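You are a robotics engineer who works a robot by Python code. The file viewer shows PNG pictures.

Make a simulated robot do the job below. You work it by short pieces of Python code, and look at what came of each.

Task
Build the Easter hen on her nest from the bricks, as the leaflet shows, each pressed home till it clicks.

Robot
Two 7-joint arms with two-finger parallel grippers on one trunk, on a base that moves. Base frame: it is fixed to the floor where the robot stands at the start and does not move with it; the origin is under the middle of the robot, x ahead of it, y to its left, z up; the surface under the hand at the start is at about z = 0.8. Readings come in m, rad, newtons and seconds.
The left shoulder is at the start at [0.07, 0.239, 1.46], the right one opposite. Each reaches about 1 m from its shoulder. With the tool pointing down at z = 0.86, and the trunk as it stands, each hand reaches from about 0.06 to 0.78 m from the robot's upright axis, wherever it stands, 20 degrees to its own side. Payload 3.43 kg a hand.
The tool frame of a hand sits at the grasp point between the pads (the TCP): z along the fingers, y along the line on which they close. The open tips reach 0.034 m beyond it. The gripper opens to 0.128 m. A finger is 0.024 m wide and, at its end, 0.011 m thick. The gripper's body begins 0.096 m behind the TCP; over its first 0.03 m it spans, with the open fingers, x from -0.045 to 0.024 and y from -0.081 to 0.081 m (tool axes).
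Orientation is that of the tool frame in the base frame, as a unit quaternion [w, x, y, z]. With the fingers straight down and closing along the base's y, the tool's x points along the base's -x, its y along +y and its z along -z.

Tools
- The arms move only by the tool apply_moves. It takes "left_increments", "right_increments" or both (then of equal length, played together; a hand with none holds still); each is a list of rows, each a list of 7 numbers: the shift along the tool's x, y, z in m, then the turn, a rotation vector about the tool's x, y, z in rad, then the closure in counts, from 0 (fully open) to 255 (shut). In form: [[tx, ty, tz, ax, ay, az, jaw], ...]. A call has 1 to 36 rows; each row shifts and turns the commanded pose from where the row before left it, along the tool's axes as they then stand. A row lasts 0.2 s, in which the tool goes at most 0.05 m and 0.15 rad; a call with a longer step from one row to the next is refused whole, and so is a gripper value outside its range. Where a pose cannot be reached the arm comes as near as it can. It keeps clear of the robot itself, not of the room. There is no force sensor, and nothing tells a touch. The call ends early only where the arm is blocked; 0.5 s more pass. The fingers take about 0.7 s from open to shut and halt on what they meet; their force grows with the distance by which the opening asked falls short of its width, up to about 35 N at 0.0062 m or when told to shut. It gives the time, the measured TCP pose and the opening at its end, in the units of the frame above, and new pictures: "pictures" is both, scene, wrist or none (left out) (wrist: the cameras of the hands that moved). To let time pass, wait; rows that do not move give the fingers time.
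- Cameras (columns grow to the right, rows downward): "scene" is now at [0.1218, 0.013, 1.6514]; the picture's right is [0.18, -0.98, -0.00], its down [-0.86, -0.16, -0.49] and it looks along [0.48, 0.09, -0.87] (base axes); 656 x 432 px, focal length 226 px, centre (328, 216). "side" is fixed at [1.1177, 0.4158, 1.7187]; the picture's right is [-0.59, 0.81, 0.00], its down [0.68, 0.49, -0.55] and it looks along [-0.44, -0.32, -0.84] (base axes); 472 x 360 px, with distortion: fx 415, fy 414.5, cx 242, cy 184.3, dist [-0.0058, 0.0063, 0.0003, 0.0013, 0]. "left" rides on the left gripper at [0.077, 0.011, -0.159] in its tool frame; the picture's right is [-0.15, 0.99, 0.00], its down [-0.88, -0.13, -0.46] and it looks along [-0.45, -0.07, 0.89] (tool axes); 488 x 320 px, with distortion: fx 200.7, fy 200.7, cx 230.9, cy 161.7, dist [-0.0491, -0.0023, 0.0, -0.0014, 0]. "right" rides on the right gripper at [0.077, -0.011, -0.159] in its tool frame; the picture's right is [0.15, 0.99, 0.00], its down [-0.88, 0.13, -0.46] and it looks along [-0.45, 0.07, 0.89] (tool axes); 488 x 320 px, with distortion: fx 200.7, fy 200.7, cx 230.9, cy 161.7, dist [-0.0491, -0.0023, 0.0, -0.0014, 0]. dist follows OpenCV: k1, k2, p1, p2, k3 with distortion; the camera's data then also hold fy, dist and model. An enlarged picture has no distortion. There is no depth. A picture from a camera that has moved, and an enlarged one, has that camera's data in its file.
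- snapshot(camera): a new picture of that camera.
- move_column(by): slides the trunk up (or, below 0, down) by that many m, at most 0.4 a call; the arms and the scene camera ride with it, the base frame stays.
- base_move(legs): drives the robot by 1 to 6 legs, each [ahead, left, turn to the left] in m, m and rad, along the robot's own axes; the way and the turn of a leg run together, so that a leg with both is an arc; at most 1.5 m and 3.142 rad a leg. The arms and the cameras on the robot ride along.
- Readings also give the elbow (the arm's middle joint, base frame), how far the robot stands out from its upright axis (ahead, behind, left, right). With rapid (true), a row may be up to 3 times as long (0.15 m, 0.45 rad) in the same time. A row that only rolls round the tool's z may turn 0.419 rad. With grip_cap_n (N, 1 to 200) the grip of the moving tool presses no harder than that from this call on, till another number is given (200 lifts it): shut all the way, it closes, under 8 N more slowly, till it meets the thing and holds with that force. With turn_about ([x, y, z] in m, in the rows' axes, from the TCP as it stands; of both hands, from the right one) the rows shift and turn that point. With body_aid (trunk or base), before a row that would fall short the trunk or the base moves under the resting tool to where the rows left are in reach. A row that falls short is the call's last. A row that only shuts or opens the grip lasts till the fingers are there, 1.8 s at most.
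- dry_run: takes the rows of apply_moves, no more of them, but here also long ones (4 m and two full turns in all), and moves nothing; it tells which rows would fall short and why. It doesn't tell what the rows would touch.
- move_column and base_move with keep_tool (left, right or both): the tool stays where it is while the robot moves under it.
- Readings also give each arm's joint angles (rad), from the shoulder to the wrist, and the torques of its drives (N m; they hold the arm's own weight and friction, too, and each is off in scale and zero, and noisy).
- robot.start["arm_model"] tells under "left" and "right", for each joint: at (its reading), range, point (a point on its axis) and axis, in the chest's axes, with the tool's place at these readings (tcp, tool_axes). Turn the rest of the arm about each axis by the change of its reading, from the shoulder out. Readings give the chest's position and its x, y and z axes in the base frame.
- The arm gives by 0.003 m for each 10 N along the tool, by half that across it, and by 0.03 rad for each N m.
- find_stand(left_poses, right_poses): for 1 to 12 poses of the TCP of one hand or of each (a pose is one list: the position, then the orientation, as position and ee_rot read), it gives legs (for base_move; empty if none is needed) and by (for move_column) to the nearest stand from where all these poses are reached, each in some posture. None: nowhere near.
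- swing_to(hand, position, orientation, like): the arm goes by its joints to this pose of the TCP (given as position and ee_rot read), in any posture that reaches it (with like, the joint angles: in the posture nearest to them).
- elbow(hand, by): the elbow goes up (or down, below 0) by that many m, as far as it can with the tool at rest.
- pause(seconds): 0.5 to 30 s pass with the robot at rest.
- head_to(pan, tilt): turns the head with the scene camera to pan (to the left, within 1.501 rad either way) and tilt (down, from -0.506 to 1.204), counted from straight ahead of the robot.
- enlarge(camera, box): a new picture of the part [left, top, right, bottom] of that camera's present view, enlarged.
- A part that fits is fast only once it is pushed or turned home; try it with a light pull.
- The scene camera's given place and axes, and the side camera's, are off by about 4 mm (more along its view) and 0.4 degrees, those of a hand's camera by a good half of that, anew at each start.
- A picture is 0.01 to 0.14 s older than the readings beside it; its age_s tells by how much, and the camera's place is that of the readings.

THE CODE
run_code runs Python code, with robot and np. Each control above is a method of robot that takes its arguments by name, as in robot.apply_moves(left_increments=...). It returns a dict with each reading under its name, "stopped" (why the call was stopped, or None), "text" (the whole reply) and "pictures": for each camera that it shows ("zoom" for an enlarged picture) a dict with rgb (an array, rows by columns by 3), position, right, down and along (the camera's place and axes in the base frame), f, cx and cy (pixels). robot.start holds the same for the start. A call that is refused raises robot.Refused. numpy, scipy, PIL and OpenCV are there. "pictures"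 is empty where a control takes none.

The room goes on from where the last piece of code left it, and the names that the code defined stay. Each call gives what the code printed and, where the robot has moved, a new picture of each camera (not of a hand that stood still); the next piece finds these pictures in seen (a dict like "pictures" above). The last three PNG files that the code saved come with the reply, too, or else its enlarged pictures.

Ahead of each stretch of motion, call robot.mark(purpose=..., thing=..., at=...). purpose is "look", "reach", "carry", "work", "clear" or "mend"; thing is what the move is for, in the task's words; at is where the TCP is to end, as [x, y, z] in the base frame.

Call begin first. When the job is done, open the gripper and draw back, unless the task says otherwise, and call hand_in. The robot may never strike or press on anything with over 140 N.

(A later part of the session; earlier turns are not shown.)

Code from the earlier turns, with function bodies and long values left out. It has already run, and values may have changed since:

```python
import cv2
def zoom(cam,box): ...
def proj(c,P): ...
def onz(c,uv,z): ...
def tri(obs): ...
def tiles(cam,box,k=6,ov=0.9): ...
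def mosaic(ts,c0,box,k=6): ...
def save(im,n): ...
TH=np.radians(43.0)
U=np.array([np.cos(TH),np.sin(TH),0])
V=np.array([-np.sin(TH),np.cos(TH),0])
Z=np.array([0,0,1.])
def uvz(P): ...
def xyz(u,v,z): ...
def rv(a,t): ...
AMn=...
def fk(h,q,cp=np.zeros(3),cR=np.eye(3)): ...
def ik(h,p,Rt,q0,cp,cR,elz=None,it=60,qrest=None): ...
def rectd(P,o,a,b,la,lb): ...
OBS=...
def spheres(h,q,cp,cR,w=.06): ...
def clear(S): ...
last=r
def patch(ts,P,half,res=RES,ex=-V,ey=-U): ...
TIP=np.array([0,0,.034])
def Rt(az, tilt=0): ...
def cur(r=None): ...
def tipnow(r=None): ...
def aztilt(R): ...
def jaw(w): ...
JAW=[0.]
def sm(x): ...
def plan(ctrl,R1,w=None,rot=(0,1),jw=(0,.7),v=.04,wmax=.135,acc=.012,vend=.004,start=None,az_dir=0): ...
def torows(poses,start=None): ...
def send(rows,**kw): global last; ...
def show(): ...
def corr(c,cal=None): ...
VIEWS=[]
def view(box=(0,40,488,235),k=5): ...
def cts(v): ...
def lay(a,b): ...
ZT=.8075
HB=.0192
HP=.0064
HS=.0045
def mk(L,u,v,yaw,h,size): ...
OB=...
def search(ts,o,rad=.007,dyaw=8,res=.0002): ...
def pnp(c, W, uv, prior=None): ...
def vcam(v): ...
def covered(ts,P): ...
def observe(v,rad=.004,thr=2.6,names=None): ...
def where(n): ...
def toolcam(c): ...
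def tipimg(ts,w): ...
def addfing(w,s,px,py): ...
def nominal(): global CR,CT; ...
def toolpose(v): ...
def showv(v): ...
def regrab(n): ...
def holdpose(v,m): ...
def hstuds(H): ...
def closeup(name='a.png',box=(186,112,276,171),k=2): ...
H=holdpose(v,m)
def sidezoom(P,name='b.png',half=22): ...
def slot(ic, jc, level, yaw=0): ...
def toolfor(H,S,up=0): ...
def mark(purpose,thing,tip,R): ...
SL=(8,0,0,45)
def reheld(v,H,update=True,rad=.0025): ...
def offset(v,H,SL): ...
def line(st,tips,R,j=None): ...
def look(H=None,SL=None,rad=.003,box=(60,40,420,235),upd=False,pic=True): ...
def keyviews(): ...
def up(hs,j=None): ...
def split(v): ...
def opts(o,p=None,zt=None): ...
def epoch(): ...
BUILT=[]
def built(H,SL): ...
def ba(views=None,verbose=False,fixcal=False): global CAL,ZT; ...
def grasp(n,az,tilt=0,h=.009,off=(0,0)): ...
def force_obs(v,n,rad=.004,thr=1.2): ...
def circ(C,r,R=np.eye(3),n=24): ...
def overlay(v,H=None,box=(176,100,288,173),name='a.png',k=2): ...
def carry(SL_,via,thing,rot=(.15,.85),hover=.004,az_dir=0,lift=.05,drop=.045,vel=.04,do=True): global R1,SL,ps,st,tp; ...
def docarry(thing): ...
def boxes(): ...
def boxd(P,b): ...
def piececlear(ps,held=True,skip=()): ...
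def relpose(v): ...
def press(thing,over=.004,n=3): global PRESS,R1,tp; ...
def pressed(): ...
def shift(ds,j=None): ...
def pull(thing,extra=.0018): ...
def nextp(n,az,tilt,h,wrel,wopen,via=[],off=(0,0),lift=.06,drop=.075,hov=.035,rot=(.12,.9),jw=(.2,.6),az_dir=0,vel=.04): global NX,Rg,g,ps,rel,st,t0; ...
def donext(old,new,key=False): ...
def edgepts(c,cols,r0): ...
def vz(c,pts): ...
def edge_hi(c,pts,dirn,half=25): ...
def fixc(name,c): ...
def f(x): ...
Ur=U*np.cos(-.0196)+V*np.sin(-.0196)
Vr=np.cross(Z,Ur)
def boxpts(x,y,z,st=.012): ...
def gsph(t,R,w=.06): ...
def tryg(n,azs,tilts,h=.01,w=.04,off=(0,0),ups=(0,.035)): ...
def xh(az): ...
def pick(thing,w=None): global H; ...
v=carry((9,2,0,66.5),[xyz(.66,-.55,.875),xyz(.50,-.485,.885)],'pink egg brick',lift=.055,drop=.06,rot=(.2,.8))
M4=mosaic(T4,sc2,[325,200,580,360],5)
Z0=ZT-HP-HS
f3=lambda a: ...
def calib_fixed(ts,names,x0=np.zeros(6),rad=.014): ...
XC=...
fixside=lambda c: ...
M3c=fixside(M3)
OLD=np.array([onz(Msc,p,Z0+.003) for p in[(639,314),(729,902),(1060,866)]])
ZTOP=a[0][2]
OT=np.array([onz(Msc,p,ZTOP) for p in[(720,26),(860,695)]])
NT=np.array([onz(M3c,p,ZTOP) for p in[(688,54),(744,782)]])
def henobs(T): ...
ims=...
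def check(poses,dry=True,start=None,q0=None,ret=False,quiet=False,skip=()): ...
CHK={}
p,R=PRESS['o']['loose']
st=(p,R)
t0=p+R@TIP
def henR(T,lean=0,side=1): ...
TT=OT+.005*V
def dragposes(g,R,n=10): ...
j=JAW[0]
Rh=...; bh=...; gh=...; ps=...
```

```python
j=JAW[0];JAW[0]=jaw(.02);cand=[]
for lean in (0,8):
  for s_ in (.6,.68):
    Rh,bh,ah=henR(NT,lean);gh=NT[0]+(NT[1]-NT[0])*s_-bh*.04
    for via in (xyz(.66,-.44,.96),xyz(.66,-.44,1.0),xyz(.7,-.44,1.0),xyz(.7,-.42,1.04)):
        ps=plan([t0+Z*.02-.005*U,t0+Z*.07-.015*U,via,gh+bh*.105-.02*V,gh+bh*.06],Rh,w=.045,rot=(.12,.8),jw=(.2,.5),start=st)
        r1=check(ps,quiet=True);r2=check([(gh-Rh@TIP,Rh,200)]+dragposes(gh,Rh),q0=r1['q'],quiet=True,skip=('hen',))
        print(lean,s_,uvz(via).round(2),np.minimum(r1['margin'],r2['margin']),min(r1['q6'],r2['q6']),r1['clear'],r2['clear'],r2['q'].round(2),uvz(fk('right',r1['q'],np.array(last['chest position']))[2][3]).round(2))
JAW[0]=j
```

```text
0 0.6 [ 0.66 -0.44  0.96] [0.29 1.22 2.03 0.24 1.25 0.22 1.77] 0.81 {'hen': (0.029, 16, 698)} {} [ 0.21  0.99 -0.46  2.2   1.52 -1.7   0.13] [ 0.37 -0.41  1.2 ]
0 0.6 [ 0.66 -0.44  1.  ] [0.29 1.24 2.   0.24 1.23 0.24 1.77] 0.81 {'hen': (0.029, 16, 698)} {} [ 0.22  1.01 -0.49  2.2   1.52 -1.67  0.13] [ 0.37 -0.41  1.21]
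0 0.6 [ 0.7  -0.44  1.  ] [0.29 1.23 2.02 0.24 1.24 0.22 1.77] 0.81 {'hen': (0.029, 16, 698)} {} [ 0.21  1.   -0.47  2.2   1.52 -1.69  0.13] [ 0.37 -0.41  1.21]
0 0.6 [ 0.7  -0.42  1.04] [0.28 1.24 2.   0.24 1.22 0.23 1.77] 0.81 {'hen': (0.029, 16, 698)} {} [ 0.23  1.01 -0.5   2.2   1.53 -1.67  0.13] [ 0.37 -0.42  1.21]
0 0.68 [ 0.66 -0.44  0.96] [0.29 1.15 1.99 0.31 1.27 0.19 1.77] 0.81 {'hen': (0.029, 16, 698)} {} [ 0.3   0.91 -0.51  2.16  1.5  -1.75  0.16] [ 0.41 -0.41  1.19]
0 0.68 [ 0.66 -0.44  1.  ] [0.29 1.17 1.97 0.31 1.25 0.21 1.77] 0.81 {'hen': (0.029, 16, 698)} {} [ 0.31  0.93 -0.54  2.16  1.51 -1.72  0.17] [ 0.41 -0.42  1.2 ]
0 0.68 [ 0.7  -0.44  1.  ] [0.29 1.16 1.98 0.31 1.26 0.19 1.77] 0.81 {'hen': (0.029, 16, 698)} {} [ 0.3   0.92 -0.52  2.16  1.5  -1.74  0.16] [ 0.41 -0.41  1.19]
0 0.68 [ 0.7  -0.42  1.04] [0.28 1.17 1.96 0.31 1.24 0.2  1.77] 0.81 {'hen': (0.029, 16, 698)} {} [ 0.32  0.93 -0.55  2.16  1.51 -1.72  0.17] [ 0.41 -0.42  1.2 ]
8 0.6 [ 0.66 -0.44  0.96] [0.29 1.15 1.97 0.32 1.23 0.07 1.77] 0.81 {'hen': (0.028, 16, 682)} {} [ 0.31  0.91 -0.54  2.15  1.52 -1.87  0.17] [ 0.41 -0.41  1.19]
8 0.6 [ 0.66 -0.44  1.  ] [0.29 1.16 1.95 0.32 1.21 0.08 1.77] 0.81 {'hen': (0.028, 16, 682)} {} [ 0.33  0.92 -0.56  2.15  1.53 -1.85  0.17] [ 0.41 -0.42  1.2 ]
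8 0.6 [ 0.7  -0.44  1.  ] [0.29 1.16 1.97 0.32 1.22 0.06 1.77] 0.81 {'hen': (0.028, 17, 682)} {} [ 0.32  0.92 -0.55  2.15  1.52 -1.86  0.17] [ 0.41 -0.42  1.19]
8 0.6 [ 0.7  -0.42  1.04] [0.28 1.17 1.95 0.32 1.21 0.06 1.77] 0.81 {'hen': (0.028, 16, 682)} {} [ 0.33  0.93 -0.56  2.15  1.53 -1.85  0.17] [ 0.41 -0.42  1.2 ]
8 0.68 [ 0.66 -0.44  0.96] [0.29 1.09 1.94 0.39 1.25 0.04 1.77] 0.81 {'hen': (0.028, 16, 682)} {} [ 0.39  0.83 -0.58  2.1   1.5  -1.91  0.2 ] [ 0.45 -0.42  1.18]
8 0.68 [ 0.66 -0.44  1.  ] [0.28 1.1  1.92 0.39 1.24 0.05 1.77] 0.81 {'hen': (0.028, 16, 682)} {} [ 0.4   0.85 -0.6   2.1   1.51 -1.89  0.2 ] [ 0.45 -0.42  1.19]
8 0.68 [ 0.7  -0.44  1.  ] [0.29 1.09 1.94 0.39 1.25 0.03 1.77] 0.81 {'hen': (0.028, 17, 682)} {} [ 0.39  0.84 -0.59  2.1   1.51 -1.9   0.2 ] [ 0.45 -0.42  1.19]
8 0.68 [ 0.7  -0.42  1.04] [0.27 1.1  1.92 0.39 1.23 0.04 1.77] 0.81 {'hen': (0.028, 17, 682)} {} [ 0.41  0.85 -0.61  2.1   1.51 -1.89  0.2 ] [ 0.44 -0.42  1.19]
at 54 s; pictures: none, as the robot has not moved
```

```python
Rh,bh,ah=henR(NT,-3);gh=NT[0]+(NT[1]-NT[0])*.66-bh*.04
rel=shift([-Z*(PRESS['lift']+.0002)])+shift([Z*0],jaw(.02));j=JAW[0];JAW[0]=jaw(.02)
ps=plan([t0+Z*.02-.005*U,t0+Z*.07-.015*U,xyz(.66,-.44,.98),gh+bh*.105-.02*V,gh+bh*.06],Rh,w=.045,rot=(.12,.8),jw=(.2,.5),start=st);JAW[0]=j
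r1=check(ps);print(r1['Q'].round(2));rows=torows(ps,st);print(robot.dry_run(right_increments=rows)['text'])
BUILT.append((H['name'],SL,H['size'],H['h']));piececlear([(st[0],st[1],jaw(.02))]+ps,False);BUILT.pop()
```

```text
rows 17 OK clear {'hen': (0.028, 16, 698)} margin [0.29 1.26 2.07 0.26 1.27 0.27 1.77] min|q6| 0.81 step 0.23 err 0.0 q [ 0.39  0.86 -0.49  2.25  1.52 -1.72  0.46] elbow [ 0.38 -0.41  1.2 ]
[[-0.72  0.89  0.23  1.6   1.51 -0.81 -1.24]
 [-0.73  0.9   0.24  1.61  1.52 -0.82 -1.22]
 [-0.79  0.92  0.29  1.66  1.53 -0.82 -1.2 ]
 [-0.86  0.95  0.37  1.74  1.53 -0.83 -1.14]
 [-0.86  1.01  0.35  1.83  1.46 -0.85 -0.95]
 [-0.79  1.08  0.29  1.9   1.41 -0.9  -0.76]
 [-0.66  1.16  0.17  1.93  1.39 -0.96 -0.6 ]
 [-0.46  1.2   0.    1.95  1.4  -1.05 -0.46]
 [-0.23  1.19 -0.15  1.95  1.42 -1.19 -0.35]
 [-0.03  1.14 -0.25  1.95  1.43 -1.34 -0.25]
 [ 0.12  1.08 -0.32  1.95  1.46 -1.48 -0.15]
 [ 0.23  1.03 -0.37  1.97  1.5  -1.59 -0.04]
 [ 0.31  0.99 -0.4   2.    1.55 -1.67  0.08]
 [ 0.37  0.96 -0.41  2.06  1.59 -1.72  0.2 ]
 [ 0.4   0.93 -0.43  2.14  1.6  -1.74  0.32]
 [ 0.42  0.89 -0.46  2.21  1.58 -1.74  0.41]
 [ 0.41  0.86 -0.48  2.24  1.54 -1.73  0.45]
 [ 0.39  0.86 -0.49  2.25  1.52 -1.72  0.46]]
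every row is in reach
near (mm,row): {('fing', 'plate'): (-0.1, 0.0), ('fing', 'built blue_g3'): (0.3, 0.0), ('fing', 'built pink_g13'): (-0.7, 1.25)}
at 54 s; pictures: scene, side
```

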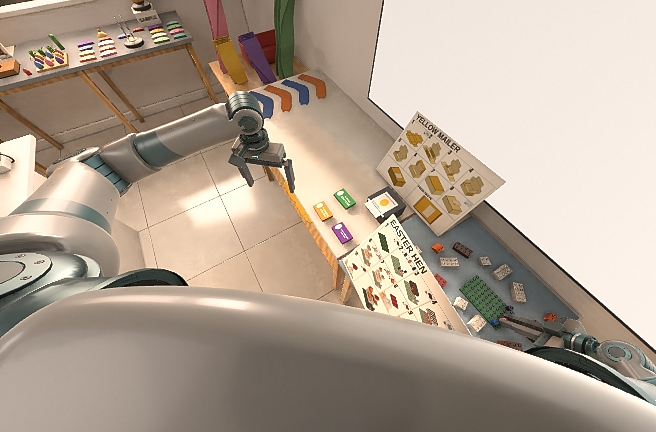

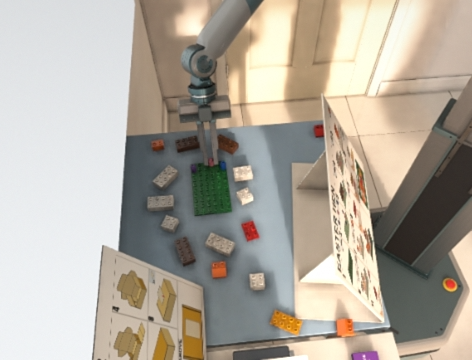

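```python
j=JAW[0];JAW[0]=jaw(.0205)
ps=plan([t0+Z*.015-.003*U,t0+Z*.035-.007*U,t0+Z*.07-.012*U,xyz(.66,-.44,.98),gh+bh*.105-.02*V,gh+bh*.06],Rh,w=.045,rot=(.14,.8),jw=(.2,.5),start=st);JAW[0]=j
rel=shift([-Z*(PRESS['lift']+.0002)])+shift([Z*0],jaw(.0205))
r1=check(ps);rows=torows(ps,st)
BUILT.append((H['name'],SL,H['size'],H['h']));piececlear([(st[0],st[1],jaw(.0205))]+ps,False);BUILT.pop()
assert r1['ok']
mark('clear','pink egg brick',t0+Z*.04,st[1]);send(rel);epoch();built(H,SL)
mark('mend','leaflet',gh,Rh);send(rows[:10]);show();print('model',r1['Q'][10].round(2))
```

```text
rows 17 OK clear {'hen': (0.028, 16, 698)} margin [0.28 1.26 2.07 0.26 1.27 0.26 1.77] min|q6| 0.81 step 0.23 err 0.0 q [ 0.39  0.85 -0.49  2.25  1.52 -1.73  0.46] elbow [ 0.38 -0.41  1.2 ]
near (mm,row): {('fing', 'plate'): (-0.1, 0.0), ('fing', 'built blue_g3'): (0.2, 0.0), ('fing', 'built pink_g13'): (-0.3, 1.25)}
t 57.9 tip [ 652.91 -417.69  997.42] az,tilt,roll [174.55  10.29  21.71] w 0.045 elbow [ 0.28 -0.39  1.25] q [0.066, 1.072, -0.26, 1.981, 1.442, -1.492, -0.147] tq [7.64, 17.91, 8.49, 4.11, 0.44, 0.09, -0.09]
model [ 0.11  1.08 -0.32  1.96  1.46 -1.47 -0.15]
at 58 s; pictures: scene, right, side
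```

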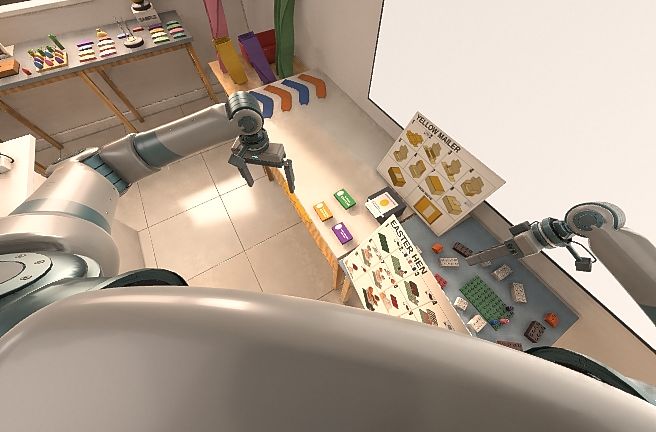

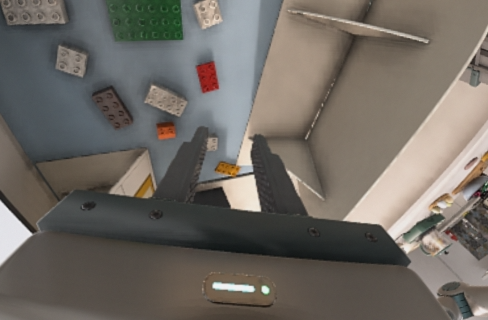

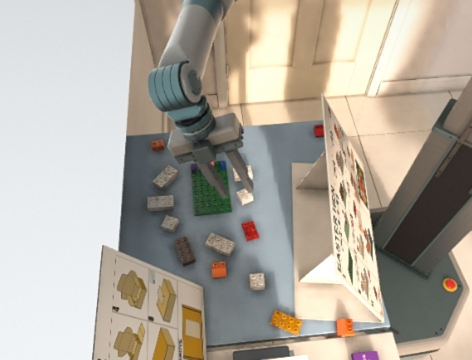

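```python
r1=check(ps[10:]);assert r1['ok']
send(rows[10:]);show();print('wanted',f3(gh+bh*.06))
def edgeview():
    z=zoom('right',[130,60,330,230]);c=corr(z);im=cv2.resize(z['rgb'],None,fx=2,fy=2,interpolation=cv2.INTER_CUBIC)
    for s in np.linspace(.3,1,40):
        P=NT[0]+(NT[1]-NT[0])*s
        if (P-c['position'])@c['along']>.02:
            x,y=proj(c,P)*2;cv2.circle(im,(int(x),int(y)),2,(255,0,0),-1)
    save(im,'a.png')
edgeview()
```

```text
rows 7 OK clear {'hen': (0.028, 6, 698)} margin [1.22 1.24 2.1  0.26 1.27 0.24 2.55] min|q6| 1.49 step 0.14 err 0.0 q [ 0.38  0.84 -0.46  2.25  1.52 -1.75  0.46] elbow [ 0.38 -0.41  1.19]
t 59.9 tip [ 732.84 -263.55 1082.47] az,tilt,roll [170.29   3.22  29.55] w 0.045 elbow [ 0.38 -0.42  1.2 ] q [0.396, 0.89, -0.513, 2.286, 1.529, -1.686, 0.475] tq [11.14, 10.91, 6.79, 3.28, 0.49, 0.13, -0.03]
wanted [ 736.2 -265.9 1081.6]
at 60 s; pictures: scene, right, side, a.png
```

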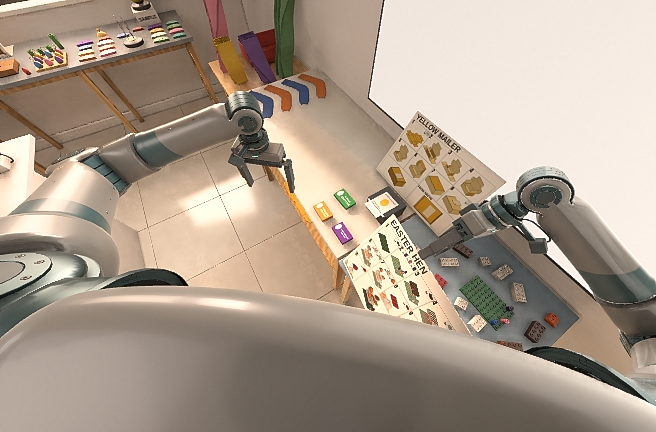

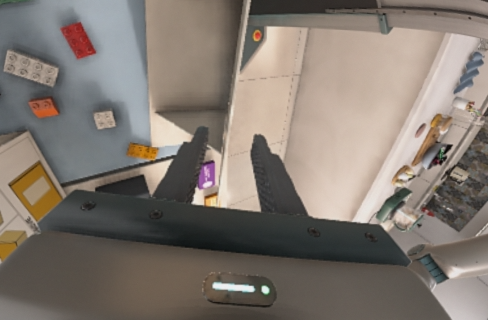

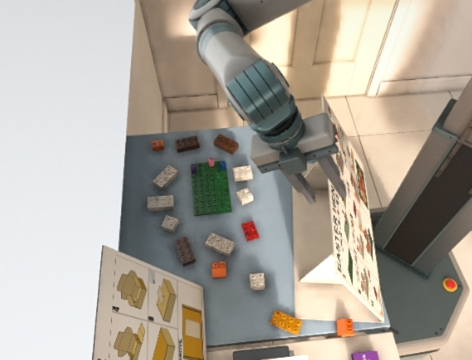

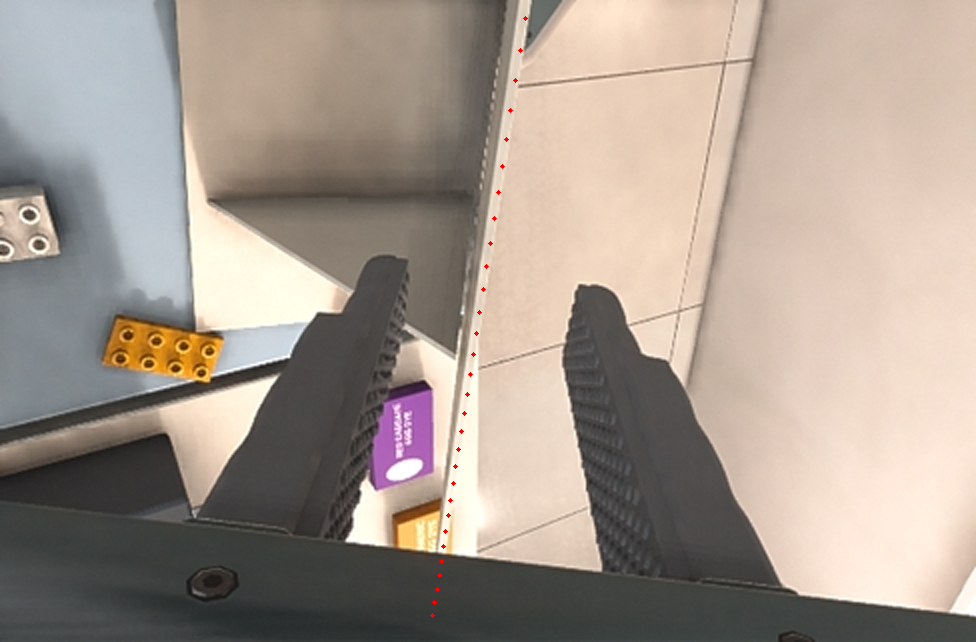

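```python
v=view((0,0,260,200));v['key']=False;observe(v,.005,thr=2.4);ba();showv(v)
st=toolpose(v);nrm=np.cross(ah,bh);nrm*=np.sign(nrm[2]);gh2=gh-.0015*nrm
ps=plan([gh2+bh*.035,gh2],Rh,w=.022,jw=(.4,1),start=st,v=.02,acc=.006,rot=(0,.5));r1=check(ps,skip=('hen',));assert r1['ok']
mark('mend','leaflet',gh2,Rh);send(torows(ps,st)+[[0,0,0,0,0,0,255.]]);show();print('wanted',f3(gh2))
edgeview()
z=zoom('side',[265,285,395,355]);save(cv2.resize(z['rgb'],None,fx=2,fy=2,interpolation=cv2.INTER_CUBIC),'b.png')
```

```text
view 17 28 plate 0 med 0.33 bad 0 d [ 0.2  -0.03  0.2   0.03  1.07 -0.07]
 CAL [ 1.08  0.93 -0.13 -3.1  -1.39 -1.49] ZT 0.8095 hscale 0.0042 plate ([510.51, -476.66], 0.18)
by camera: tip [ 734.17 -263.46 1081.57] az,tilt,roll [170.18   3.22  29.55]
rows 6 OK clear {} margin [1.47 1.23 1.98 0.23 1.33 0.32 2.53] min|q6| 1.63 step 0.03 err 0.0 q [ 0.32  0.83 -0.58  2.25  1.39 -1.63  0.43] elbow [ 0.38 -0.39  1.18]
t 62.0 tip [ 741.31 -236.06 1030.23] az,tilt,roll [170.06   2.74  29.8 ] w 0.0027 elbow [ 0.38 -0.39  1.18] q [0.321, 0.838, -0.586, 2.257, 1.395, -1.63, 0.438] tq [9.97, 10.66, 6.42, 4.77, 0.11, 0.11, 0.12]
wanted [ 741.  -237.8 1028.7]
at 62 s; pictures: scene, right, side, a.png, b.png
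```

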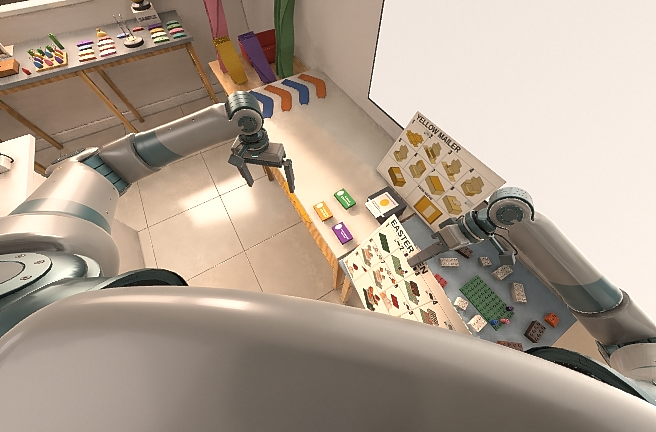

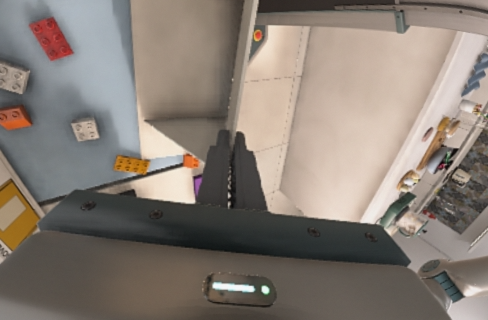

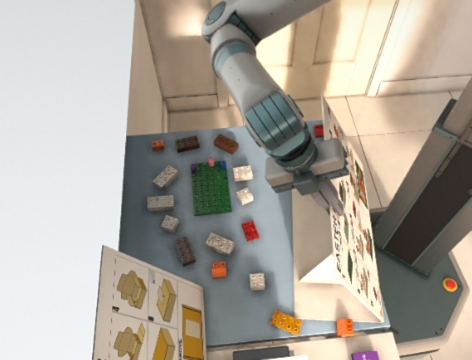

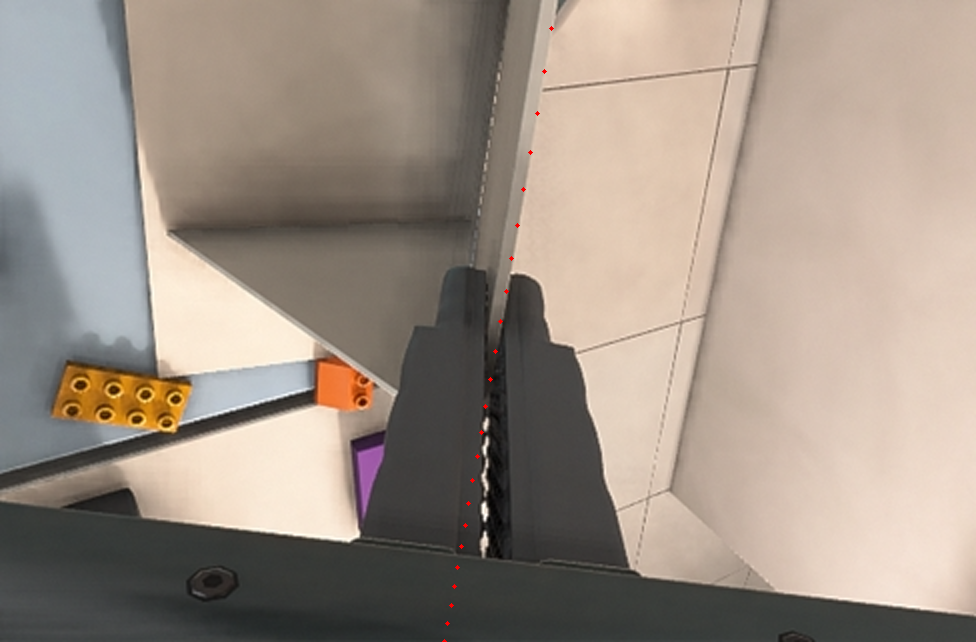

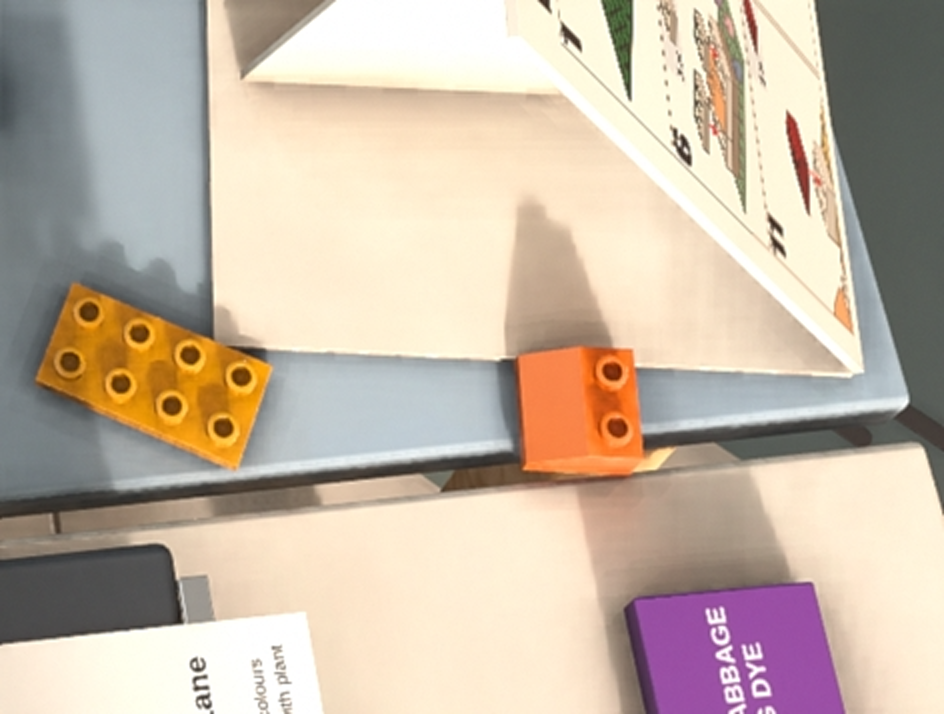

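```python
st=cur();tg=st[0]+st[1]@TIP
dp=dragposes(tg,st[1],12);n=len(dp);ps=[]
for k,(p,R,j) in enumerate(dp):
    s=(k+1)/n;ps.append((p+Z*.0025*min(1,s*4,(1-s)*5)-ah*.008*np.sin(np.pi*s**.6),R,255.))
r1=check(ps,skip=('hen',));assert r1['ok'];print(robot.dry_run(right_increments=torows(ps,st))['text'])
mark('mend','leaflet',ps[-1][0]+ps[-1][1]@TIP,ps[-1][1]);send(torows(ps,st));show()
def sidemos(box=(115,70,395,350),k=4):
    sd=robot.snapshot(camera='side')['pictures']['side'];T=tiles('side',box);M=mosaic(T,sd,box,k);return fixside(M),[fixside(t) for t in T]
M,T=sidemos();im=M['rgb'].copy()
for P in list(OLD)+list(OT):
    x,y=proj(M,P);cv2.drawMarker(im,(int(x),int(y)),(255,0,255),cv2.MARKER_CROSS,16,1)
save(im,'a.png')
```

```text
rows 12 OK clear {} margin [1.41 1.24 1.98 0.25 1.34 0.38 2.56] min|q6| 1.62 step 0.04 err 0.0 q [ 0.26  1.   -0.52  2.2   1.52 -1.63  0.15] elbow [ 0.32 -0.41  1.23]
every row is in reach
t 64.8 tip [ 676.16 -284.56 1029.47] az,tilt,roll [178.65   3.    29.9 ] w 0.0027 elbow [ 0.32 -0.41  1.23] q [0.246, 1.002, -0.51, 2.199, 1.517, -1.618, 0.14] tq [9.04, 13.83, 6.12, 3.2, 0.02, -0.66, -0.19]
at 65 s; pictures: scene, right, side, a.png
```

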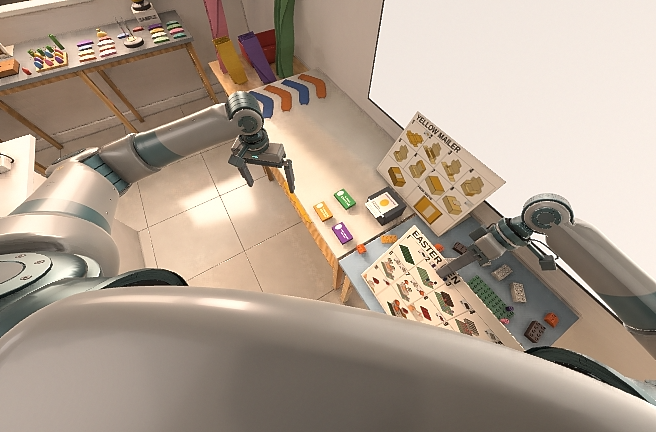

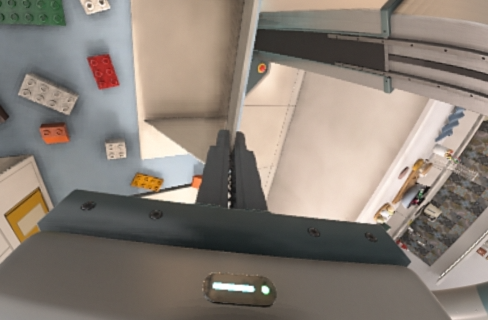

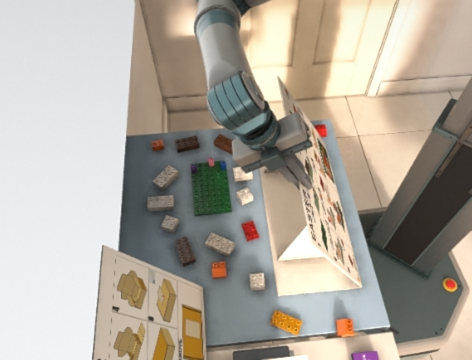

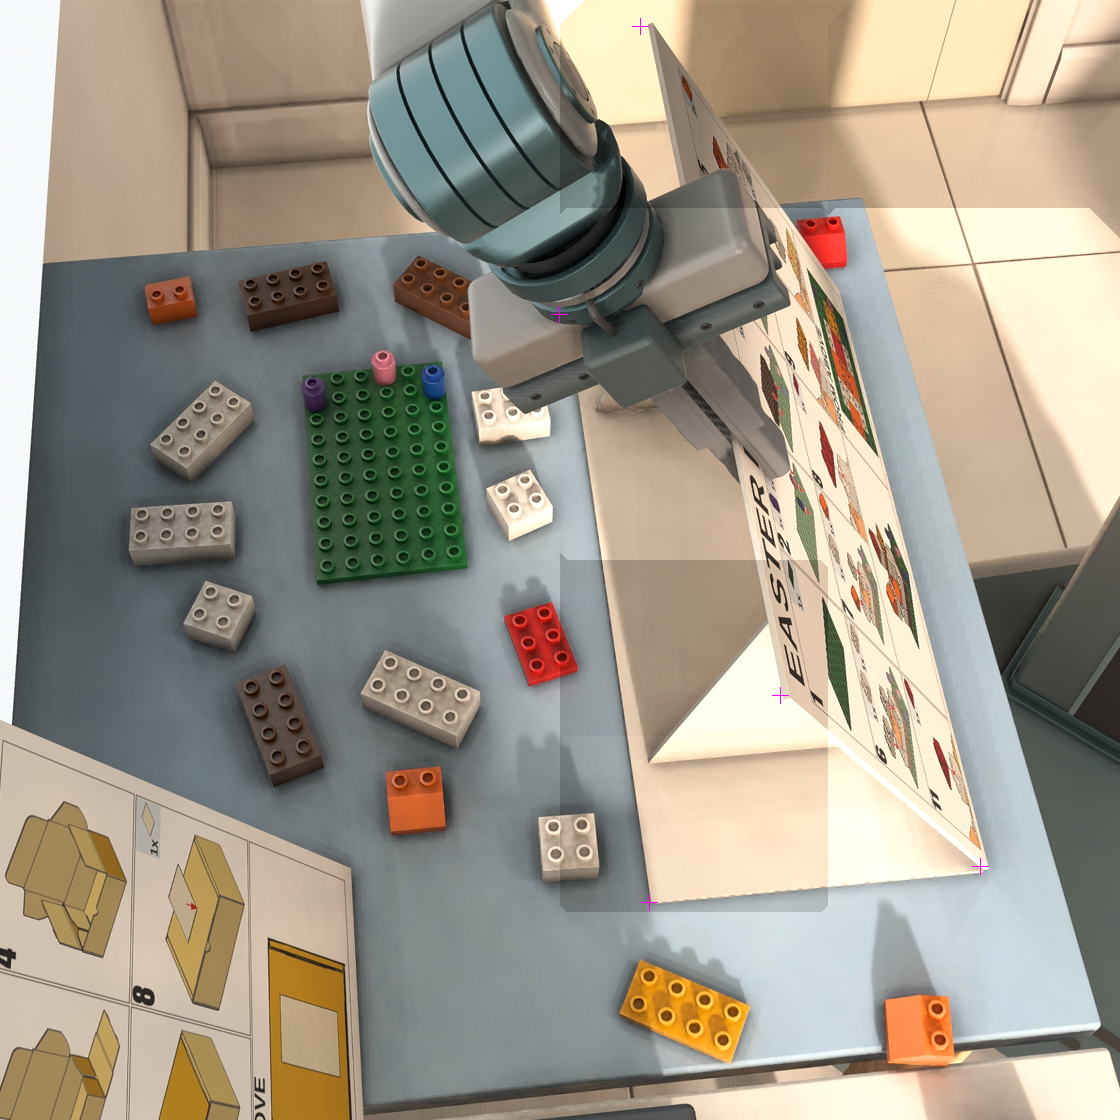

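```python
NT2=np.array([onz(M,p,ZTOP) for p in[(652,25),(789,696)]]);print(f3(NT2),f3(OT));OBS['hen']=henobs(NT2)
L1,L2,L3,L4=.0192,.0384,.0576,.0768
def graspo(o,az,tilt,h,off=(0,0)):
    c=np.r_[o['p'][:2],ZT-HP-HS+h]+rv(Z,o['p'][2])@np.r_[off,0];y=np.degrees(o['p'][2]-TH);az=y+90*np.round((az-y)/90);return c,Rt(az,tilt)
def ztop(): return max([Z0+HB+HS]+[slot(*b[1])[0][2]+b[3]+HS for b in BUILT])
def reachctrl(t0,g,hov,it):
    zs=max(ztop()+.022,g[2]+hov+.012);a=np.r_[t0[:2],max(zs,t0[2]+.045)];b=np.r_[g[:2],max(zs-.005,g[2]+hov+.02)]
    return [t0+Z*.018,a]+[xyz(*p) for p in it.get('via1',[])]+[b,g+Z*hov]
def carryctrl(t0,tp,it,hb):
    zs=max(ztop()+.02+hb,tp[2]+.03);a=np.r_[t0[:2],max(zs if it.get('hi',True) else 0,t0[2]+.05)];b=np.r_[tp[:2],zs]
    return [t0+Z*.012,a]+[xyz(*p) for p in it.get('via2',[])]+[b,tp+Z*.008,tp]
SEQ=[dict(n='brC',az=106,tilt=0,h=.008,w=.082,SL=(2.5,3.5,0,0),wrel=.072),
 dict(n='brA',az=141,tilt=0,h=.008,w=.082,SL=(2.5,1.5,0,0),wrel=.072),
 dict(n='brB',az=189,tilt=0,h=.008,w=.078,SL=(5.5,2.5,0,90),wrel=.072),
 dict(n='wB',az=87,tilt=8,h=.009,w=.05,SL=(4.5,1.5,L1,180),wrel=.04),
 dict(n='wA',az=47,tilt=14,h=.010,w=.08,SL=(4.5,3.5,L1,0),wrel=.072),
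 dict(n='wC',az=147,tilt=0,h=.008,w=.082,SL=(1.5,2.5,L1,90),wrel=.072),
 dict(n='oB',az=178,tilt=0,h=.007,w=.05,SL=(3.5,3.5,L2,90),wrel=.04,off=(.002,0)),
 dict(n='oA',az=187,tilt=0,h=.007,w=.05,SL=(3.5,1.5,L2,270),wrel=.04,off=(.002,0),shift=.04),
 dict(n='w23',az=272,tilt=0,h=.008,w=.05,SL=(1,2.5,L2,0),wrel=.04,off=(-.003,0)),
 dict(n='w22A',az=290,tilt=0,h=.008,w=.05,SL=(5.5,2.5,L2,270),wrel=.04),
 dict(n='w22C',az=267,tilt=0,h=.008,w=.05,SL=(5.5,2.5,L3,270),wrel=.04),
 dict(n='oC',az=80,tilt=0,h=.005,w=.05,SL=(.5,2.5,L3,0),wrel=.04),
 dict(n='redp',az=191,tilt=0,h=.001,w=.05,SL=(6,2.5,L4,0),wrel=.04,off=(.006,0)),
 dict(n='yel',az=240,tilt=0,h=.001,w=.05,SL=(6.5,2.5,L4+HP,0),wrel=.04,off=(.01,0)),
 dict(n='w22B',az=63,tilt=6,h=.008,w=.05,SL=(5.5,2.5,L4+2*HP,0),wrel=.04),
 dict(n='reds',az=180,tilt=10,h=.007,w=.05,SL=(5.5,2.5,L4+2*HP+HB,180),wrel=.04,off=(.002,0))]
def fmt(r): return '%s mg %s q6 %.2f step %.2f %s elb %s'%('ok ' if r['ok'] else 'BAD',r['margin'].min(),r['q6'],r['step'],{k:(round(b[0]*1000),b[2]) for k,b in r['clear'].items() if b[0]<.045},uvz(fk('right',r['q'],np.array(last['chest position']))[2][3]).round(2))+' q '+str(r['q'].round(1))
def simulate(seq,q,st,w0):
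    nb=len(BUILT);j=JAW[0];JAW[0]=jaw(w0)
    try:
      for it in seq:
        o=dict(OB[it['n']]);o['p']=o['p']+np.r_[(V*it.get('shift',0))[:2],0];g,Rg=graspo(o,it['az'],it['tilt'],it['h'],it.get('off',(0,0)));t0=st[0]+st[1]@TIP
        if 'elb' in it:
            z0=fk('right',q,np.array(last['chest position']))[2][3][2]
            for s in np.linspace(0,1,8):q,e=ik('right',st[0],st[1],q,np.array(last['chest position']),np.array(last['chest axes']).T,elz=z0+it['elb']*s)
        ps=plan(reachctrl(t0,g,.035,it),Rg,w=it['w'],rot=it.get('rot1',(.12,.88)),jw=(.2,.6),start=st,az_dir=it.get('dir1',0))+[(g-Rg@TIP,Rg,jaw(it['w']))];r=check(ps,q0=q,quiet=True);q=r['q'];print(it['n'],'reach',fmt(r))
        c=np.r_[o['p'][:2],Z0];p=g-Rg@TIP;Hh=dict(t=Rg.T@(c-p),R=Rg.T@rv(Z,o['p'][2]));tp,R1=toolfor(Hh,slot(*it['SL']),HS+.004);JAW[0]=jaw(it['wrel'])
        ps=plan(carryctrl(g,tp,it,it['h']),R1,rot=it.get('rot2',(.15,.85)),start=(p,Rg),az_dir=it.get('dir2',0));r=check(ps,q0=q,quiet=True);q=r['q'];print('     carry to az %d'%round(aztilt(R1)[0]),fmt(r))
        st=(tp-Z*(HS+.004)-R1@TIP,R1);BUILT.append((it['n'],it['SL'],o['size'],o['h']))
    finally:
        del BUILT[nb:];JAW[0]=j
st=cur();t0=tipnow();Rh,bh,ah=henR(NT2);g,Rg=graspo(OB['brC'],106,0,.008);j=JAW[0];JAW[0]=jaw(.04)
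ps0=plan([t0+bh*.035,t0+bh*.075,t0+bh*.075-.06*V,xyz(.68,-.5,1.0),g+Z*.07,g+Z*.035],Rg,w=.082,rot=(.25,.9),jw=(.4,.8),start=st);JAW[0]=j
r=check(ps0,quiet=True,skip=('hen',));print(fmt(r));r2=check(ps0[4:],q0=r['Q'][4],quiet=True);print(fmt(r2))
simulate(SEQ,r['q'],ps0[-1][:2],.082)
```

```text
[[ 400.3 -295.8 1064.2]
 [ 817.4 -307.1 1064.2]] [[ 400.2 -302.7 1064.2]
 [ 816.4 -310.8 1064.2]]
ok  mg 0.27 q6 1.45 step 0.11 {'mail': (22, 642)} elb [ 0.4  -0.39  1.18] q [ 0.4  0.8 -0.6  1.5  0.9 -1.4  0.9]
ok  mg 0.27 q6 1.45 step 0.11 {'mail': (22, 642)} elb [ 0.4  -0.39  1.18] q [ 0.4  0.8 -0.6  1.5  0.9 -1.4  0.9]
brC reach ok  mg 0.51 q6 1.38 step 0.09 {'mail': (21, 640)} elb [ 0.41 -0.38  1.16] q [ 0.3  0.8 -0.6  1.4  0.8 -1.4  0.8]
     carry to az 90 ok  mg 0.55 q6 1.26 step 0.11 {'mail': (26, 641)} elb [ 0.26 -0.35  1.21] q [-0.1  1.  -0.4  1.7  0.9 -1.3  1.2]
brA reach ok  mg 0.48 q6 0.63 step 0.14 {} elb [ 0.19 -0.36  1.35] q [-0.6  1.3 -0.4  1.8  0.9 -0.7  0.5]
     carry to az 90 ok  mg 0.47 q6 0.65 step 0.11 {} elb [ 0.25 -0.34  1.21] q [-0.2  1.  -0.4  1.8  0.8 -1.3  1.2]
brB reach ok  mg 0.63 q6 0.67 step 0.18 {} elb [ 0.21 -0.38  1.34] q [-0.3  1.3 -0.5  1.5  1.3 -0.7 -0.8]
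     carry to az 180 ok  mg 0.67 q6 0.68 step 0.15 {} elb [ 0.23 -0.37  1.27] q [-0.2  1.2 -0.5  1.8  1.  -1.1 -0.3]
wB reach ok  mg 0.67 q6 1.05 step 0.11 {'pane': (28, 379), 'paneB': (33, 379)} elb [ 0.31 -0.35  1.18] q [ 0.1  0.9 -0.3  1.4  0.8 -1.2  1. ]
     carry to az 180 ok  mg 0.61 q6 0.87 step 0.11 {'pane': (28, 379), 'paneB': (39, 379)} elb [ 0.21 -0.37  1.31] q [-0.3  1.2 -0.5  1.9  1.  -0.9 -0.3]
wA reach ok  mg 0.53 q6 0.86 step 0.16 {'pane': (29, 114), 'paneB': (33, 114)} elb [ 0.29 -0.31  1.16] q [-0.1  0.8 -0.1  1.5  0.6 -1.4  1.7]
     carry to az 90 ok  mg 0.52 q6 1.23 step 0.09 {'pane': (29, 114), 'paneB': (38, 639)} elb [ 0.22 -0.3   1.21] q [-0.4  1.  -0.2  1.9  0.6 -1.2  1.3]
wC reach ok  mg 0.51 q6 1.23 step 0.13 {} elb [ 0.37 -0.37  1.16] q [ 0.2  0.8 -0.7  1.7  0.8 -1.4  0.3]
     carry to az 180 ok  mg 0.54 q6 1.17 step 0.13 {} elb [ 0.27 -0.39  1.26] q [ 0.1  1.1 -0.7  1.8  0.9 -1.2 -0.2]
oB reach BAD mg 0.53 q6 1.17 step 0.09 {'mail': (15, 608)} elb [ 0.43 -0.38  1.16] q [ 0.4  0.7 -0.8  1.5  0.8 -1.4 -0.2]
     carry to az 90 ok  mg 0.46 q6 1.38 step 0.12 {'mail': (18, 628)} elb [ 0.24 -0.33  1.21] q [-0.2  1.  -0.2  1.8  0.9 -1.4  1.1]
oA reach ok  mg 0.6 q6 0.86 step 0.19 {'pane': (16, 265), 'paneB': (19, 265)} elb [ 0.21 -0.36  1.29] q [-0.3  1.2 -0.3  1.4  1.3 -0.9 -1. ]
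     carry to az 90 ok  mg 0.52 q6 0.84 step 0.20 {'pane': (16, 265), 'paneB': (26, 265)} elb [ 0.23 -0.33  1.23] q [-0.3  1.  -0.2  1.9  0.9 -1.3  1.2]
w23 reach BAD mg 0.02 q6 1.34 step 0.12 {'hen': (-45, 17)} elb [ 0.52 -0.06  1.03] q [-0.1 -0.1  0.9  1.9 -0.  -1.8  3. ]
     carry to az 180 BAD mg 0.02 q6 0.48 step 0.23 {'hen': (-43, 17)} elb [ 0.71 -0.46  1.45] q [ 1.6  0.3  2.5  1.9 -1.  -0.5  3. ]
w22A reach BAD mg 0.02 q6 0.48 step 0.12 {'hen': (35, 23)} elb [ 0.82 -0.28  1.25] q [ 1.1 -0.2  2.3  1.9 -0.8 -1.1  1.5]
     carry to az 180 BAD mg 0.02 q6 0.64 step 0.12 {'hen': (36, 23)} elb [ 0.68 -0.47  1.41] q [ 1.5  0.3  2.5  1.9 -1.  -0.6  3. ]
w22C reach BAD mg 0.02 q6 0.58 step 0.11 {'hen': (38, 23)} elb [ 0.88 -0.25  1.37] q [ 1.4 -0.4  2.5  1.7 -1.1 -0.6  2.4]
     carry to az 180 BAD mg 0.02 q6 0.58 step 0.11 {'hen': (42, 23)} elb [ 0.68 -0.47  1.43] q [ 1.6  0.3  2.5  1.9 -1.1 -0.6  3. ]
oC reach BAD mg 0.02 q6 0.13 step 0.19 {} elb [ 0.86 -0.23  1.62] q [ 2.1 -0.4  2.5  2.3  1.4 -0.1  3. ]
     carry to az 0 BAD mg 0.02 q6 0.13 step 1.03 {'hen': (0, 27)} elb [ 0.23 -0.36  1.26] q [ 2.9  2.   2.5  2.   1.  -1.3  3. ]
redp reach BAD mg 0.02 q6 0.10 step 3.01 {'hen': (-47, 15)} elb [ 0.28 -0.27  1.14] q [ 2.9  2.4  2.5  1.9  0.7 -1.5 -0.4]
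     carry to az 180 BAD mg 0.02 q6 1.03 step 0.14 {'hen': (-45, 15)} elb [ 0.22 -0.39  1.35] q [ 2.9  1.8  2.5  1.9  1.1 -1.  -0.2]
yel reach BAD mg 0.02 q6 1.02 step 0.15 {'hen': (-37, 546)} elb [ 0.31 -0.22  1.1 ] q [ 2.9  2.5  2.5  1.9  0.4 -2.  -1.2]
     carry to az 180 BAD mg 0.02 q6 1.01 step 0.15 {'hen': (-40, 23)} elb [ 0.22 -0.4   1.36] q [ 2.9  1.8  2.5  2.   1.1 -1.  -0.2]
w22B reach BAD mg 0.02 q6 1.00 step 0.12 {'hen': (16, 519)} elb [ 0.25 -0.32  1.2 ] q [ 2.9  2.2  2.5  1.7  0.9 -1.4  1.6]
     carry to az 90 BAD mg 0.02 q6 1.02 step 0.12 {'hen': (8, 522)} elb [ 0.22 -0.4   1.37] q [ 2.9  1.7  2.5  2.1  0.9 -1.   1.6]
reds reach BAD mg 0.02 q6 0.73 step 0.13 {'hen': (0, 695)} elb [ 0.17 -0.32  1.32] q [ 2.5  1.9  2.   2.1 -0.4 -0.7  1. ]
     carry to az 180 BAD mg 0.02 q6 0.23 step 0.51 {'hen': (0, 553)} elb [ 0.22 -0.42  1.44] q [ 2.9  1.6  2.5  2.   1.2 -0.6 -0.2]
at 65 s; pictures: none, as the robot has not moved
```

```python
import inspect
_plan=plan
def plan(ctrl,R1,az_dir=0,start=None,**kw):
    st_=start or cur();d=aztilt(R1)[0]-aztilt(st_[1])[0]
    return _plan(ctrl,R1,az_dir=az_dir or (int(np.sign(d)) if abs(d)>90 else 0),start=st_,**kw)
D={it['n']:it for it in SEQ}
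D['oC'].update(az=80,tilt=15,h=.0095,SL=(3.5,3.5,L2,90),off=(0,0),via1=[(.75,-.43,.9),(.885,-.40,.9)],via2=[(.885,-.40,.9),(.75,-.43,.9)])
D['oB'].update(SL=(3.5,1.5,L2,270),tilt=6,h=.008);D['oA'].update(SL=(.5,2.5,L3,0),h=.005)
D['brC'].update(tilt=0)
order=['brC','brA','brB','wB','wA','wC','oC','oB','w23','w22A','w22C','oA','redp','yel','w22B','reds'];SEQ=[D[n] for n in order]
D['yel']['via1']=[(.75,-.43,.93)];D['yel']['via2']=[(.75,-.43,.93)]
D['reds']['via1']=[(.33,-.42,.95),(.31,-.25,.88)];D['reds']['via2']=[(.31,-.25,.88),(.33,-.42,.97)]
D['brC']['elb']=.08
simulate(SEQ,r['q'],ps0[-1][:2],.082)
print('neighbour table corner',tri([(corr(M4,XC),(66,299)),(M3c,(966,1011))]),f3(tri([(corr(M4,XC),(66,299)),(M3c,(966,1011))])[0]))
```

```text
brC reach ok  mg 0.79 q6 1.12 step 0.09 {'mail': (21, 640)} elb [ 0.41 -0.44  1.24] q [ 0.6  0.9 -1.2  1.4  1.1 -1.1  1. ]
     carry to az 90 ok  mg 0.72 q6 0.94 step 0.10 {'mail': (26, 641)} elb [ 0.29 -0.43  1.3 ] q [ 0.4  1.2 -1.2  1.7  1.  -0.9  1.4]
brA reach ok  mg 0.56 q6 0.53 step 0.11 {} elb [ 0.22 -0.41  1.38] q [ 0.2  1.4 -1.4  1.8  0.8 -0.5  0.8]
     carry to az 90 ok  mg 0.55 q6 0.53 step 0.12 {} elb [ 0.28 -0.42  1.3 ] q [ 0.4  1.2 -1.2  1.8  1.  -0.9  1.5]
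brB reach ok  mg 0.63 q6 0.53 step 0.19 {} elb [ 0.24 -0.42  1.37] q [ 0.3  1.4 -1.4  1.5  1.4 -0.5 -0.7]
     carry to az 180 ok  mg 0.67 q6 0.53 step 0.18 {} elb [ 0.27 -0.43  1.34] q [ 0.4  1.3 -1.3  1.8  1.  -0.8 -0.1]
wB reach ok  mg 0.67 q6 0.81 step 0.13 {'pane': (28, 379), 'paneB': (33, 379)} elb [ 0.32 -0.43  1.28] q [ 0.5  1.1 -1.1  1.4  1.  -0.9  1.3]
     carry to az 180 ok  mg 0.61 q6 0.65 step 0.12 {'pane': (28, 379), 'paneB': (39, 379)} elb [ 0.25 -0.42  1.36] q [ 0.4  1.4 -1.3  1.9  1.  -0.6 -0.1]
wA reach ok  mg 0.57 q6 0.65 step 0.16 {'pane': (29, 114), 'paneB': (33, 114)} elb [ 0.29 -0.42  1.29] q [ 0.3  1.2 -1.1  1.5  0.9 -1.   2.1]
     carry to az 90 ok  mg 0.52 q6 0.95 step 0.09 {'pane': (29, 114), 'paneB': (38, 639)} elb [ 0.26 -0.42  1.33] q [ 0.3  1.3 -1.2  1.9  0.6 -0.9  1.8]
wC reach ok  mg 0.51 q6 0.95 step 0.16 {} elb [ 0.39 -0.44  1.24] q [ 0.6  1.  -1.3  1.7  1.  -1.1  0.6]
     carry to az 180 ok  mg 0.63 q6 0.95 step 0.14 {} elb [ 0.3  -0.44  1.32] q [ 0.6  1.2 -1.4  1.8  1.  -0.9 -0. ]
oC reach BAD mg 0.15 q6 0.95 step 0.15 {'hen': (-36, 7)} elb [ 0.61 -0.28  1.09] q [ 0.5  0.2 -1.2  1.6  0.3 -1.7  2.2]
     carry to az 90 BAD mg 0.11 q6 1.04 step 0.10 {'hen': (-36, 7)} elb [ 0.25 -0.41  1.32] q [ 0.2  1.3 -1.   2.   0.6 -1.   1.8]
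oB reach BAD mg 0.46 q6 1.04 step 0.16 {'hen': (39, 539), 'mail': (15, 608)} elb [ 0.42 -0.44  1.23] q [ 0.6  0.9 -1.3  1.6  1.  -1.  -0. ]
     carry to az 270 ok  mg 0.63 q6 0.90 step 0.15 {'mail': (19, 628)} elb [ 0.28 -0.44  1.35] q [ 0.6  1.3 -1.5  1.8  1.2 -0.9 -1.7]
w23 reach ok  mg 0.42 q6 0.78 step 0.17 {'hen': (36, 22)} elb [ 0.27 -0.43  1.33] q [ 0.5  1.3 -1.6  1.9  0.7 -0.8 -1.4]
     carry to az 180 ok  mg 0.39 q6 0.78 step 0.12 {'hen': (38, 22)} elb [ 0.29 -0.44  1.33] q [ 0.6  1.3 -1.3  1.9  1.  -1.  -0. ]
w22A reach ok  mg 0.43 q6 0.90 step 0.12 {'hen': (35, 22)} elb [ 0.31 -0.44  1.3 ] q [ 0.6  1.2 -1.6  1.9  0.8 -0.9 -1.7]
     carry to az 180 ok  mg 0.4 q6 0.85 step 0.12 {'hen': (36, 22)} elb [ 0.26 -0.43  1.36] q [ 0.5  1.4 -1.4  1.9  1.  -0.8 -0.1]
w22C reach ok  mg 0.53 q6 0.85 step 0.10 {'hen': (29, 22)} elb [ 0.48 -0.45  1.23] q [ 0.8  0.8 -1.5  1.7  0.9 -1.2 -1.3]
     carry to az 180 ok  mg 0.49 q6 0.88 step 0.11 {'hen': (31, 22)} elb [ 0.25 -0.43  1.38] q [ 0.5  1.4 -1.3  1.9  1.1 -0.9 -0.1]
oA reach ok  mg 0.55 q6 0.56 step 0.18 {'pane': (16, 265), 'paneB': (18, 265)} elb [ 0.25 -0.42  1.36] q [ 0.4  1.4 -1.4  1.4  1.6 -0.6 -0.9]
     carry to az 180 ok  mg 0.57 q6 0.56 step 0.16 {'pane': (16, 265), 'paneB': (24, 265)} elb [ 0.29 -0.44  1.33] q [ 0.6  1.3 -1.3  1.9  1.  -1.  -0. ]
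redp reach ok  mg 0.46 q6 1.05 step 0.09 {'hen': (17, 108)} elb [ 0.37 -0.43  1.24] q [ 0.5  1.  -1.3  1.8  0.8 -1.1  0. ]
     carry to az 180 ok  mg 0.4 q6 0.89 step 0.09 {'hen': (17, 110)} elb [ 0.25 -0.43  1.39] q [ 0.5  1.4 -1.3  1.9  1.1 -0.9 -0.1]
yel reach BAD mg 0.48 q6 0.89 step 0.09 {'hen': (1, 148)} elb [ 0.58 -0.41  1.19] q [ 0.8  0.5 -1.4  1.5  0.9 -1.3 -0.7]
     carry to az 180 BAD mg 0.48 q6 0.89 step 0.09 {'hen': (0, 219)} elb [ 0.24 -0.42  1.39] q [ 0.4  1.5 -1.3  2.   1.1 -0.9 -0.1]
w22B reach ok  mg 0.52 q6 0.89 step 0.13 {'pane': (39, 114), 'paneB': (41, 114)} elb [ 0.36 -0.43  1.25] q [ 0.5  1.  -1.1  1.4  1.  -1.1  1.8]
     carry to az 90 ok  mg 0.42 q6 0.93 step 0.11 {'pane': (39, 114)} elb [ 0.24 -0.42  1.39] q [ 0.3  1.5 -1.2  2.1  0.9 -0.9  1.6]
reds reach BAD mg 0.13 q6 0.45 step 0.20 {'hen': (25, 113)} elb [ 0.23 -0.38  1.3 ] q [ 0.1  1.3 -2.   2.1 -0.6 -0.9  1.3]
     carry to az 180 BAD mg 0.07 q6 0.11 step 0.25 {'hen': (29, 624)} elb [ 0.36 -0.49  1.52] q [-1.1  2.  -0.2  2.   0.4 -0.2  0.8]
neighbour table corner (array([0.7558774 , 0.54125116, 0.79069902]), [array([-3.8, -1.4]), array([-5.1, -4.2])]) [ 921.9 -119.7  790.7]
at 65 s; pictures: none, as the robot has not moved
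```

```python
del D['brC']['elb']
def setNX(it): 
    global NX
    NX=dict(it);NX.setdefault('off',(0,0))
setNX(D['brC']);st=cur();t0=tipnow();g,Rg=grasp('brC',106,0,.008);JAW[0]=jaw(.04)
ps=plan([t0+bh*.035,t0+bh*.075,t0+bh*.075-.06*V,xyz(.68,-.5,1.0),g+Z*.07,g+Z*.035],Rg,w=.082,rot=(.25,.9),jw=(.4,.8),start=st)
r=check(ps,skip=('hen',));assert r['ok'];print([ (f3(p+R@TIP)).tolist() for p,R,j in ps[:7]]);print(robot.dry_run(right_increments=torows(ps,st))['text'])
print('hen clearance per row',[round(clear(gsph(p,R,.128*(1-j/255)))['hen'],3) for p,R,j in ps])
mark('clear','leaflet',t0+bh*.06,st[1]);send(shift([Z*0],jaw(.04)))
mark('reach','brown brick',g,Rg);send(torows(ps,st));show();print('model',r['q'].round(2))
v=view((0,20,488,235));v['key']=False;observe(v,.004);force_obs(v,'brC',thr=1.6);ba();showv(v);print(where('brC'))
overlay(v,None,(130,60,330,191))
```

```text
rows 18 OK clear {'mail': (0.022, 17, 642), 'pane': (0.059, 17, 23), 'paneB': (0.079, 17, 355)} margin [1.4  1.19 1.99 0.31 1.18 0.27 2.1 ] min|q6| 1.45 step 0.11 err 0.0 q [ 0.35  0.79 -0.57  1.48  0.86 -1.45  0.86] elbow [ 0.4  -0.39  1.18]
[[676.0, -289.3, 1037.8], [675.8, -299.7, 1055.9], [675.3, -316.5, 1083.2], [675.2, -352.5, 1094.6], [675.7, -386.1, 1084.3], [676.4, -411.0, 1069.4], [677.2, -431.5, 1054.6]]
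every row is in reach
hen clearance per row [0.019, 0.019, 0.027, 0.048, 0.063, 0.079, 0.095, 0.111, 0.126, 0.138, 0.152, 0.159, 0.148, 0.14, 0.139, 0.144, 0.148, 0.148]
t 69.4 tip [ 687.08 -552.89  840.5 ] az,tilt,roll [106.51  -0.22  -0.06] w 0.0815 elbow [ 0.39 -0.39  1.17] q [0.346, 0.796, -0.562, 1.499, 0.855, -1.452, 0.859] tq [13.08, 13.64, 7.2, 4.88, -0.14, -0.03, -0.04]
model [ 0.35  0.79 -0.57  1.48  0.86 -1.45  0.86]
brC [2.4 2.2 2.6 2.4 2.5 2.3 2.9 2.2] [[-0.8, -0.9], [-0.7, -0.9], [-0.6, -0.7], [-0.6, -0.8], [-0.6, -0.6], [-0.6, -0.7], [-0.6, -0.5], [-0.6, -0.7]]
 view 18 61 plate 14 med 0.41 bad 0 d [ 0.7  -0.19  0.68  0.87  0.08  0.36]
 CAL [ 1.18  0.97 -0.25 -2.91 -1.63 -1.38] ZT 0.8097 hscale 0.0041 plate ([509.8, -476.46], 0.05)
by camera: tip [ 686.57 -552.76  841.08] az,tilt,roll [106.58  -0.17  -0.08]
([686.55, -551.22], 16.21)
at 69 s; pictures: scene, right, side, a.png
```

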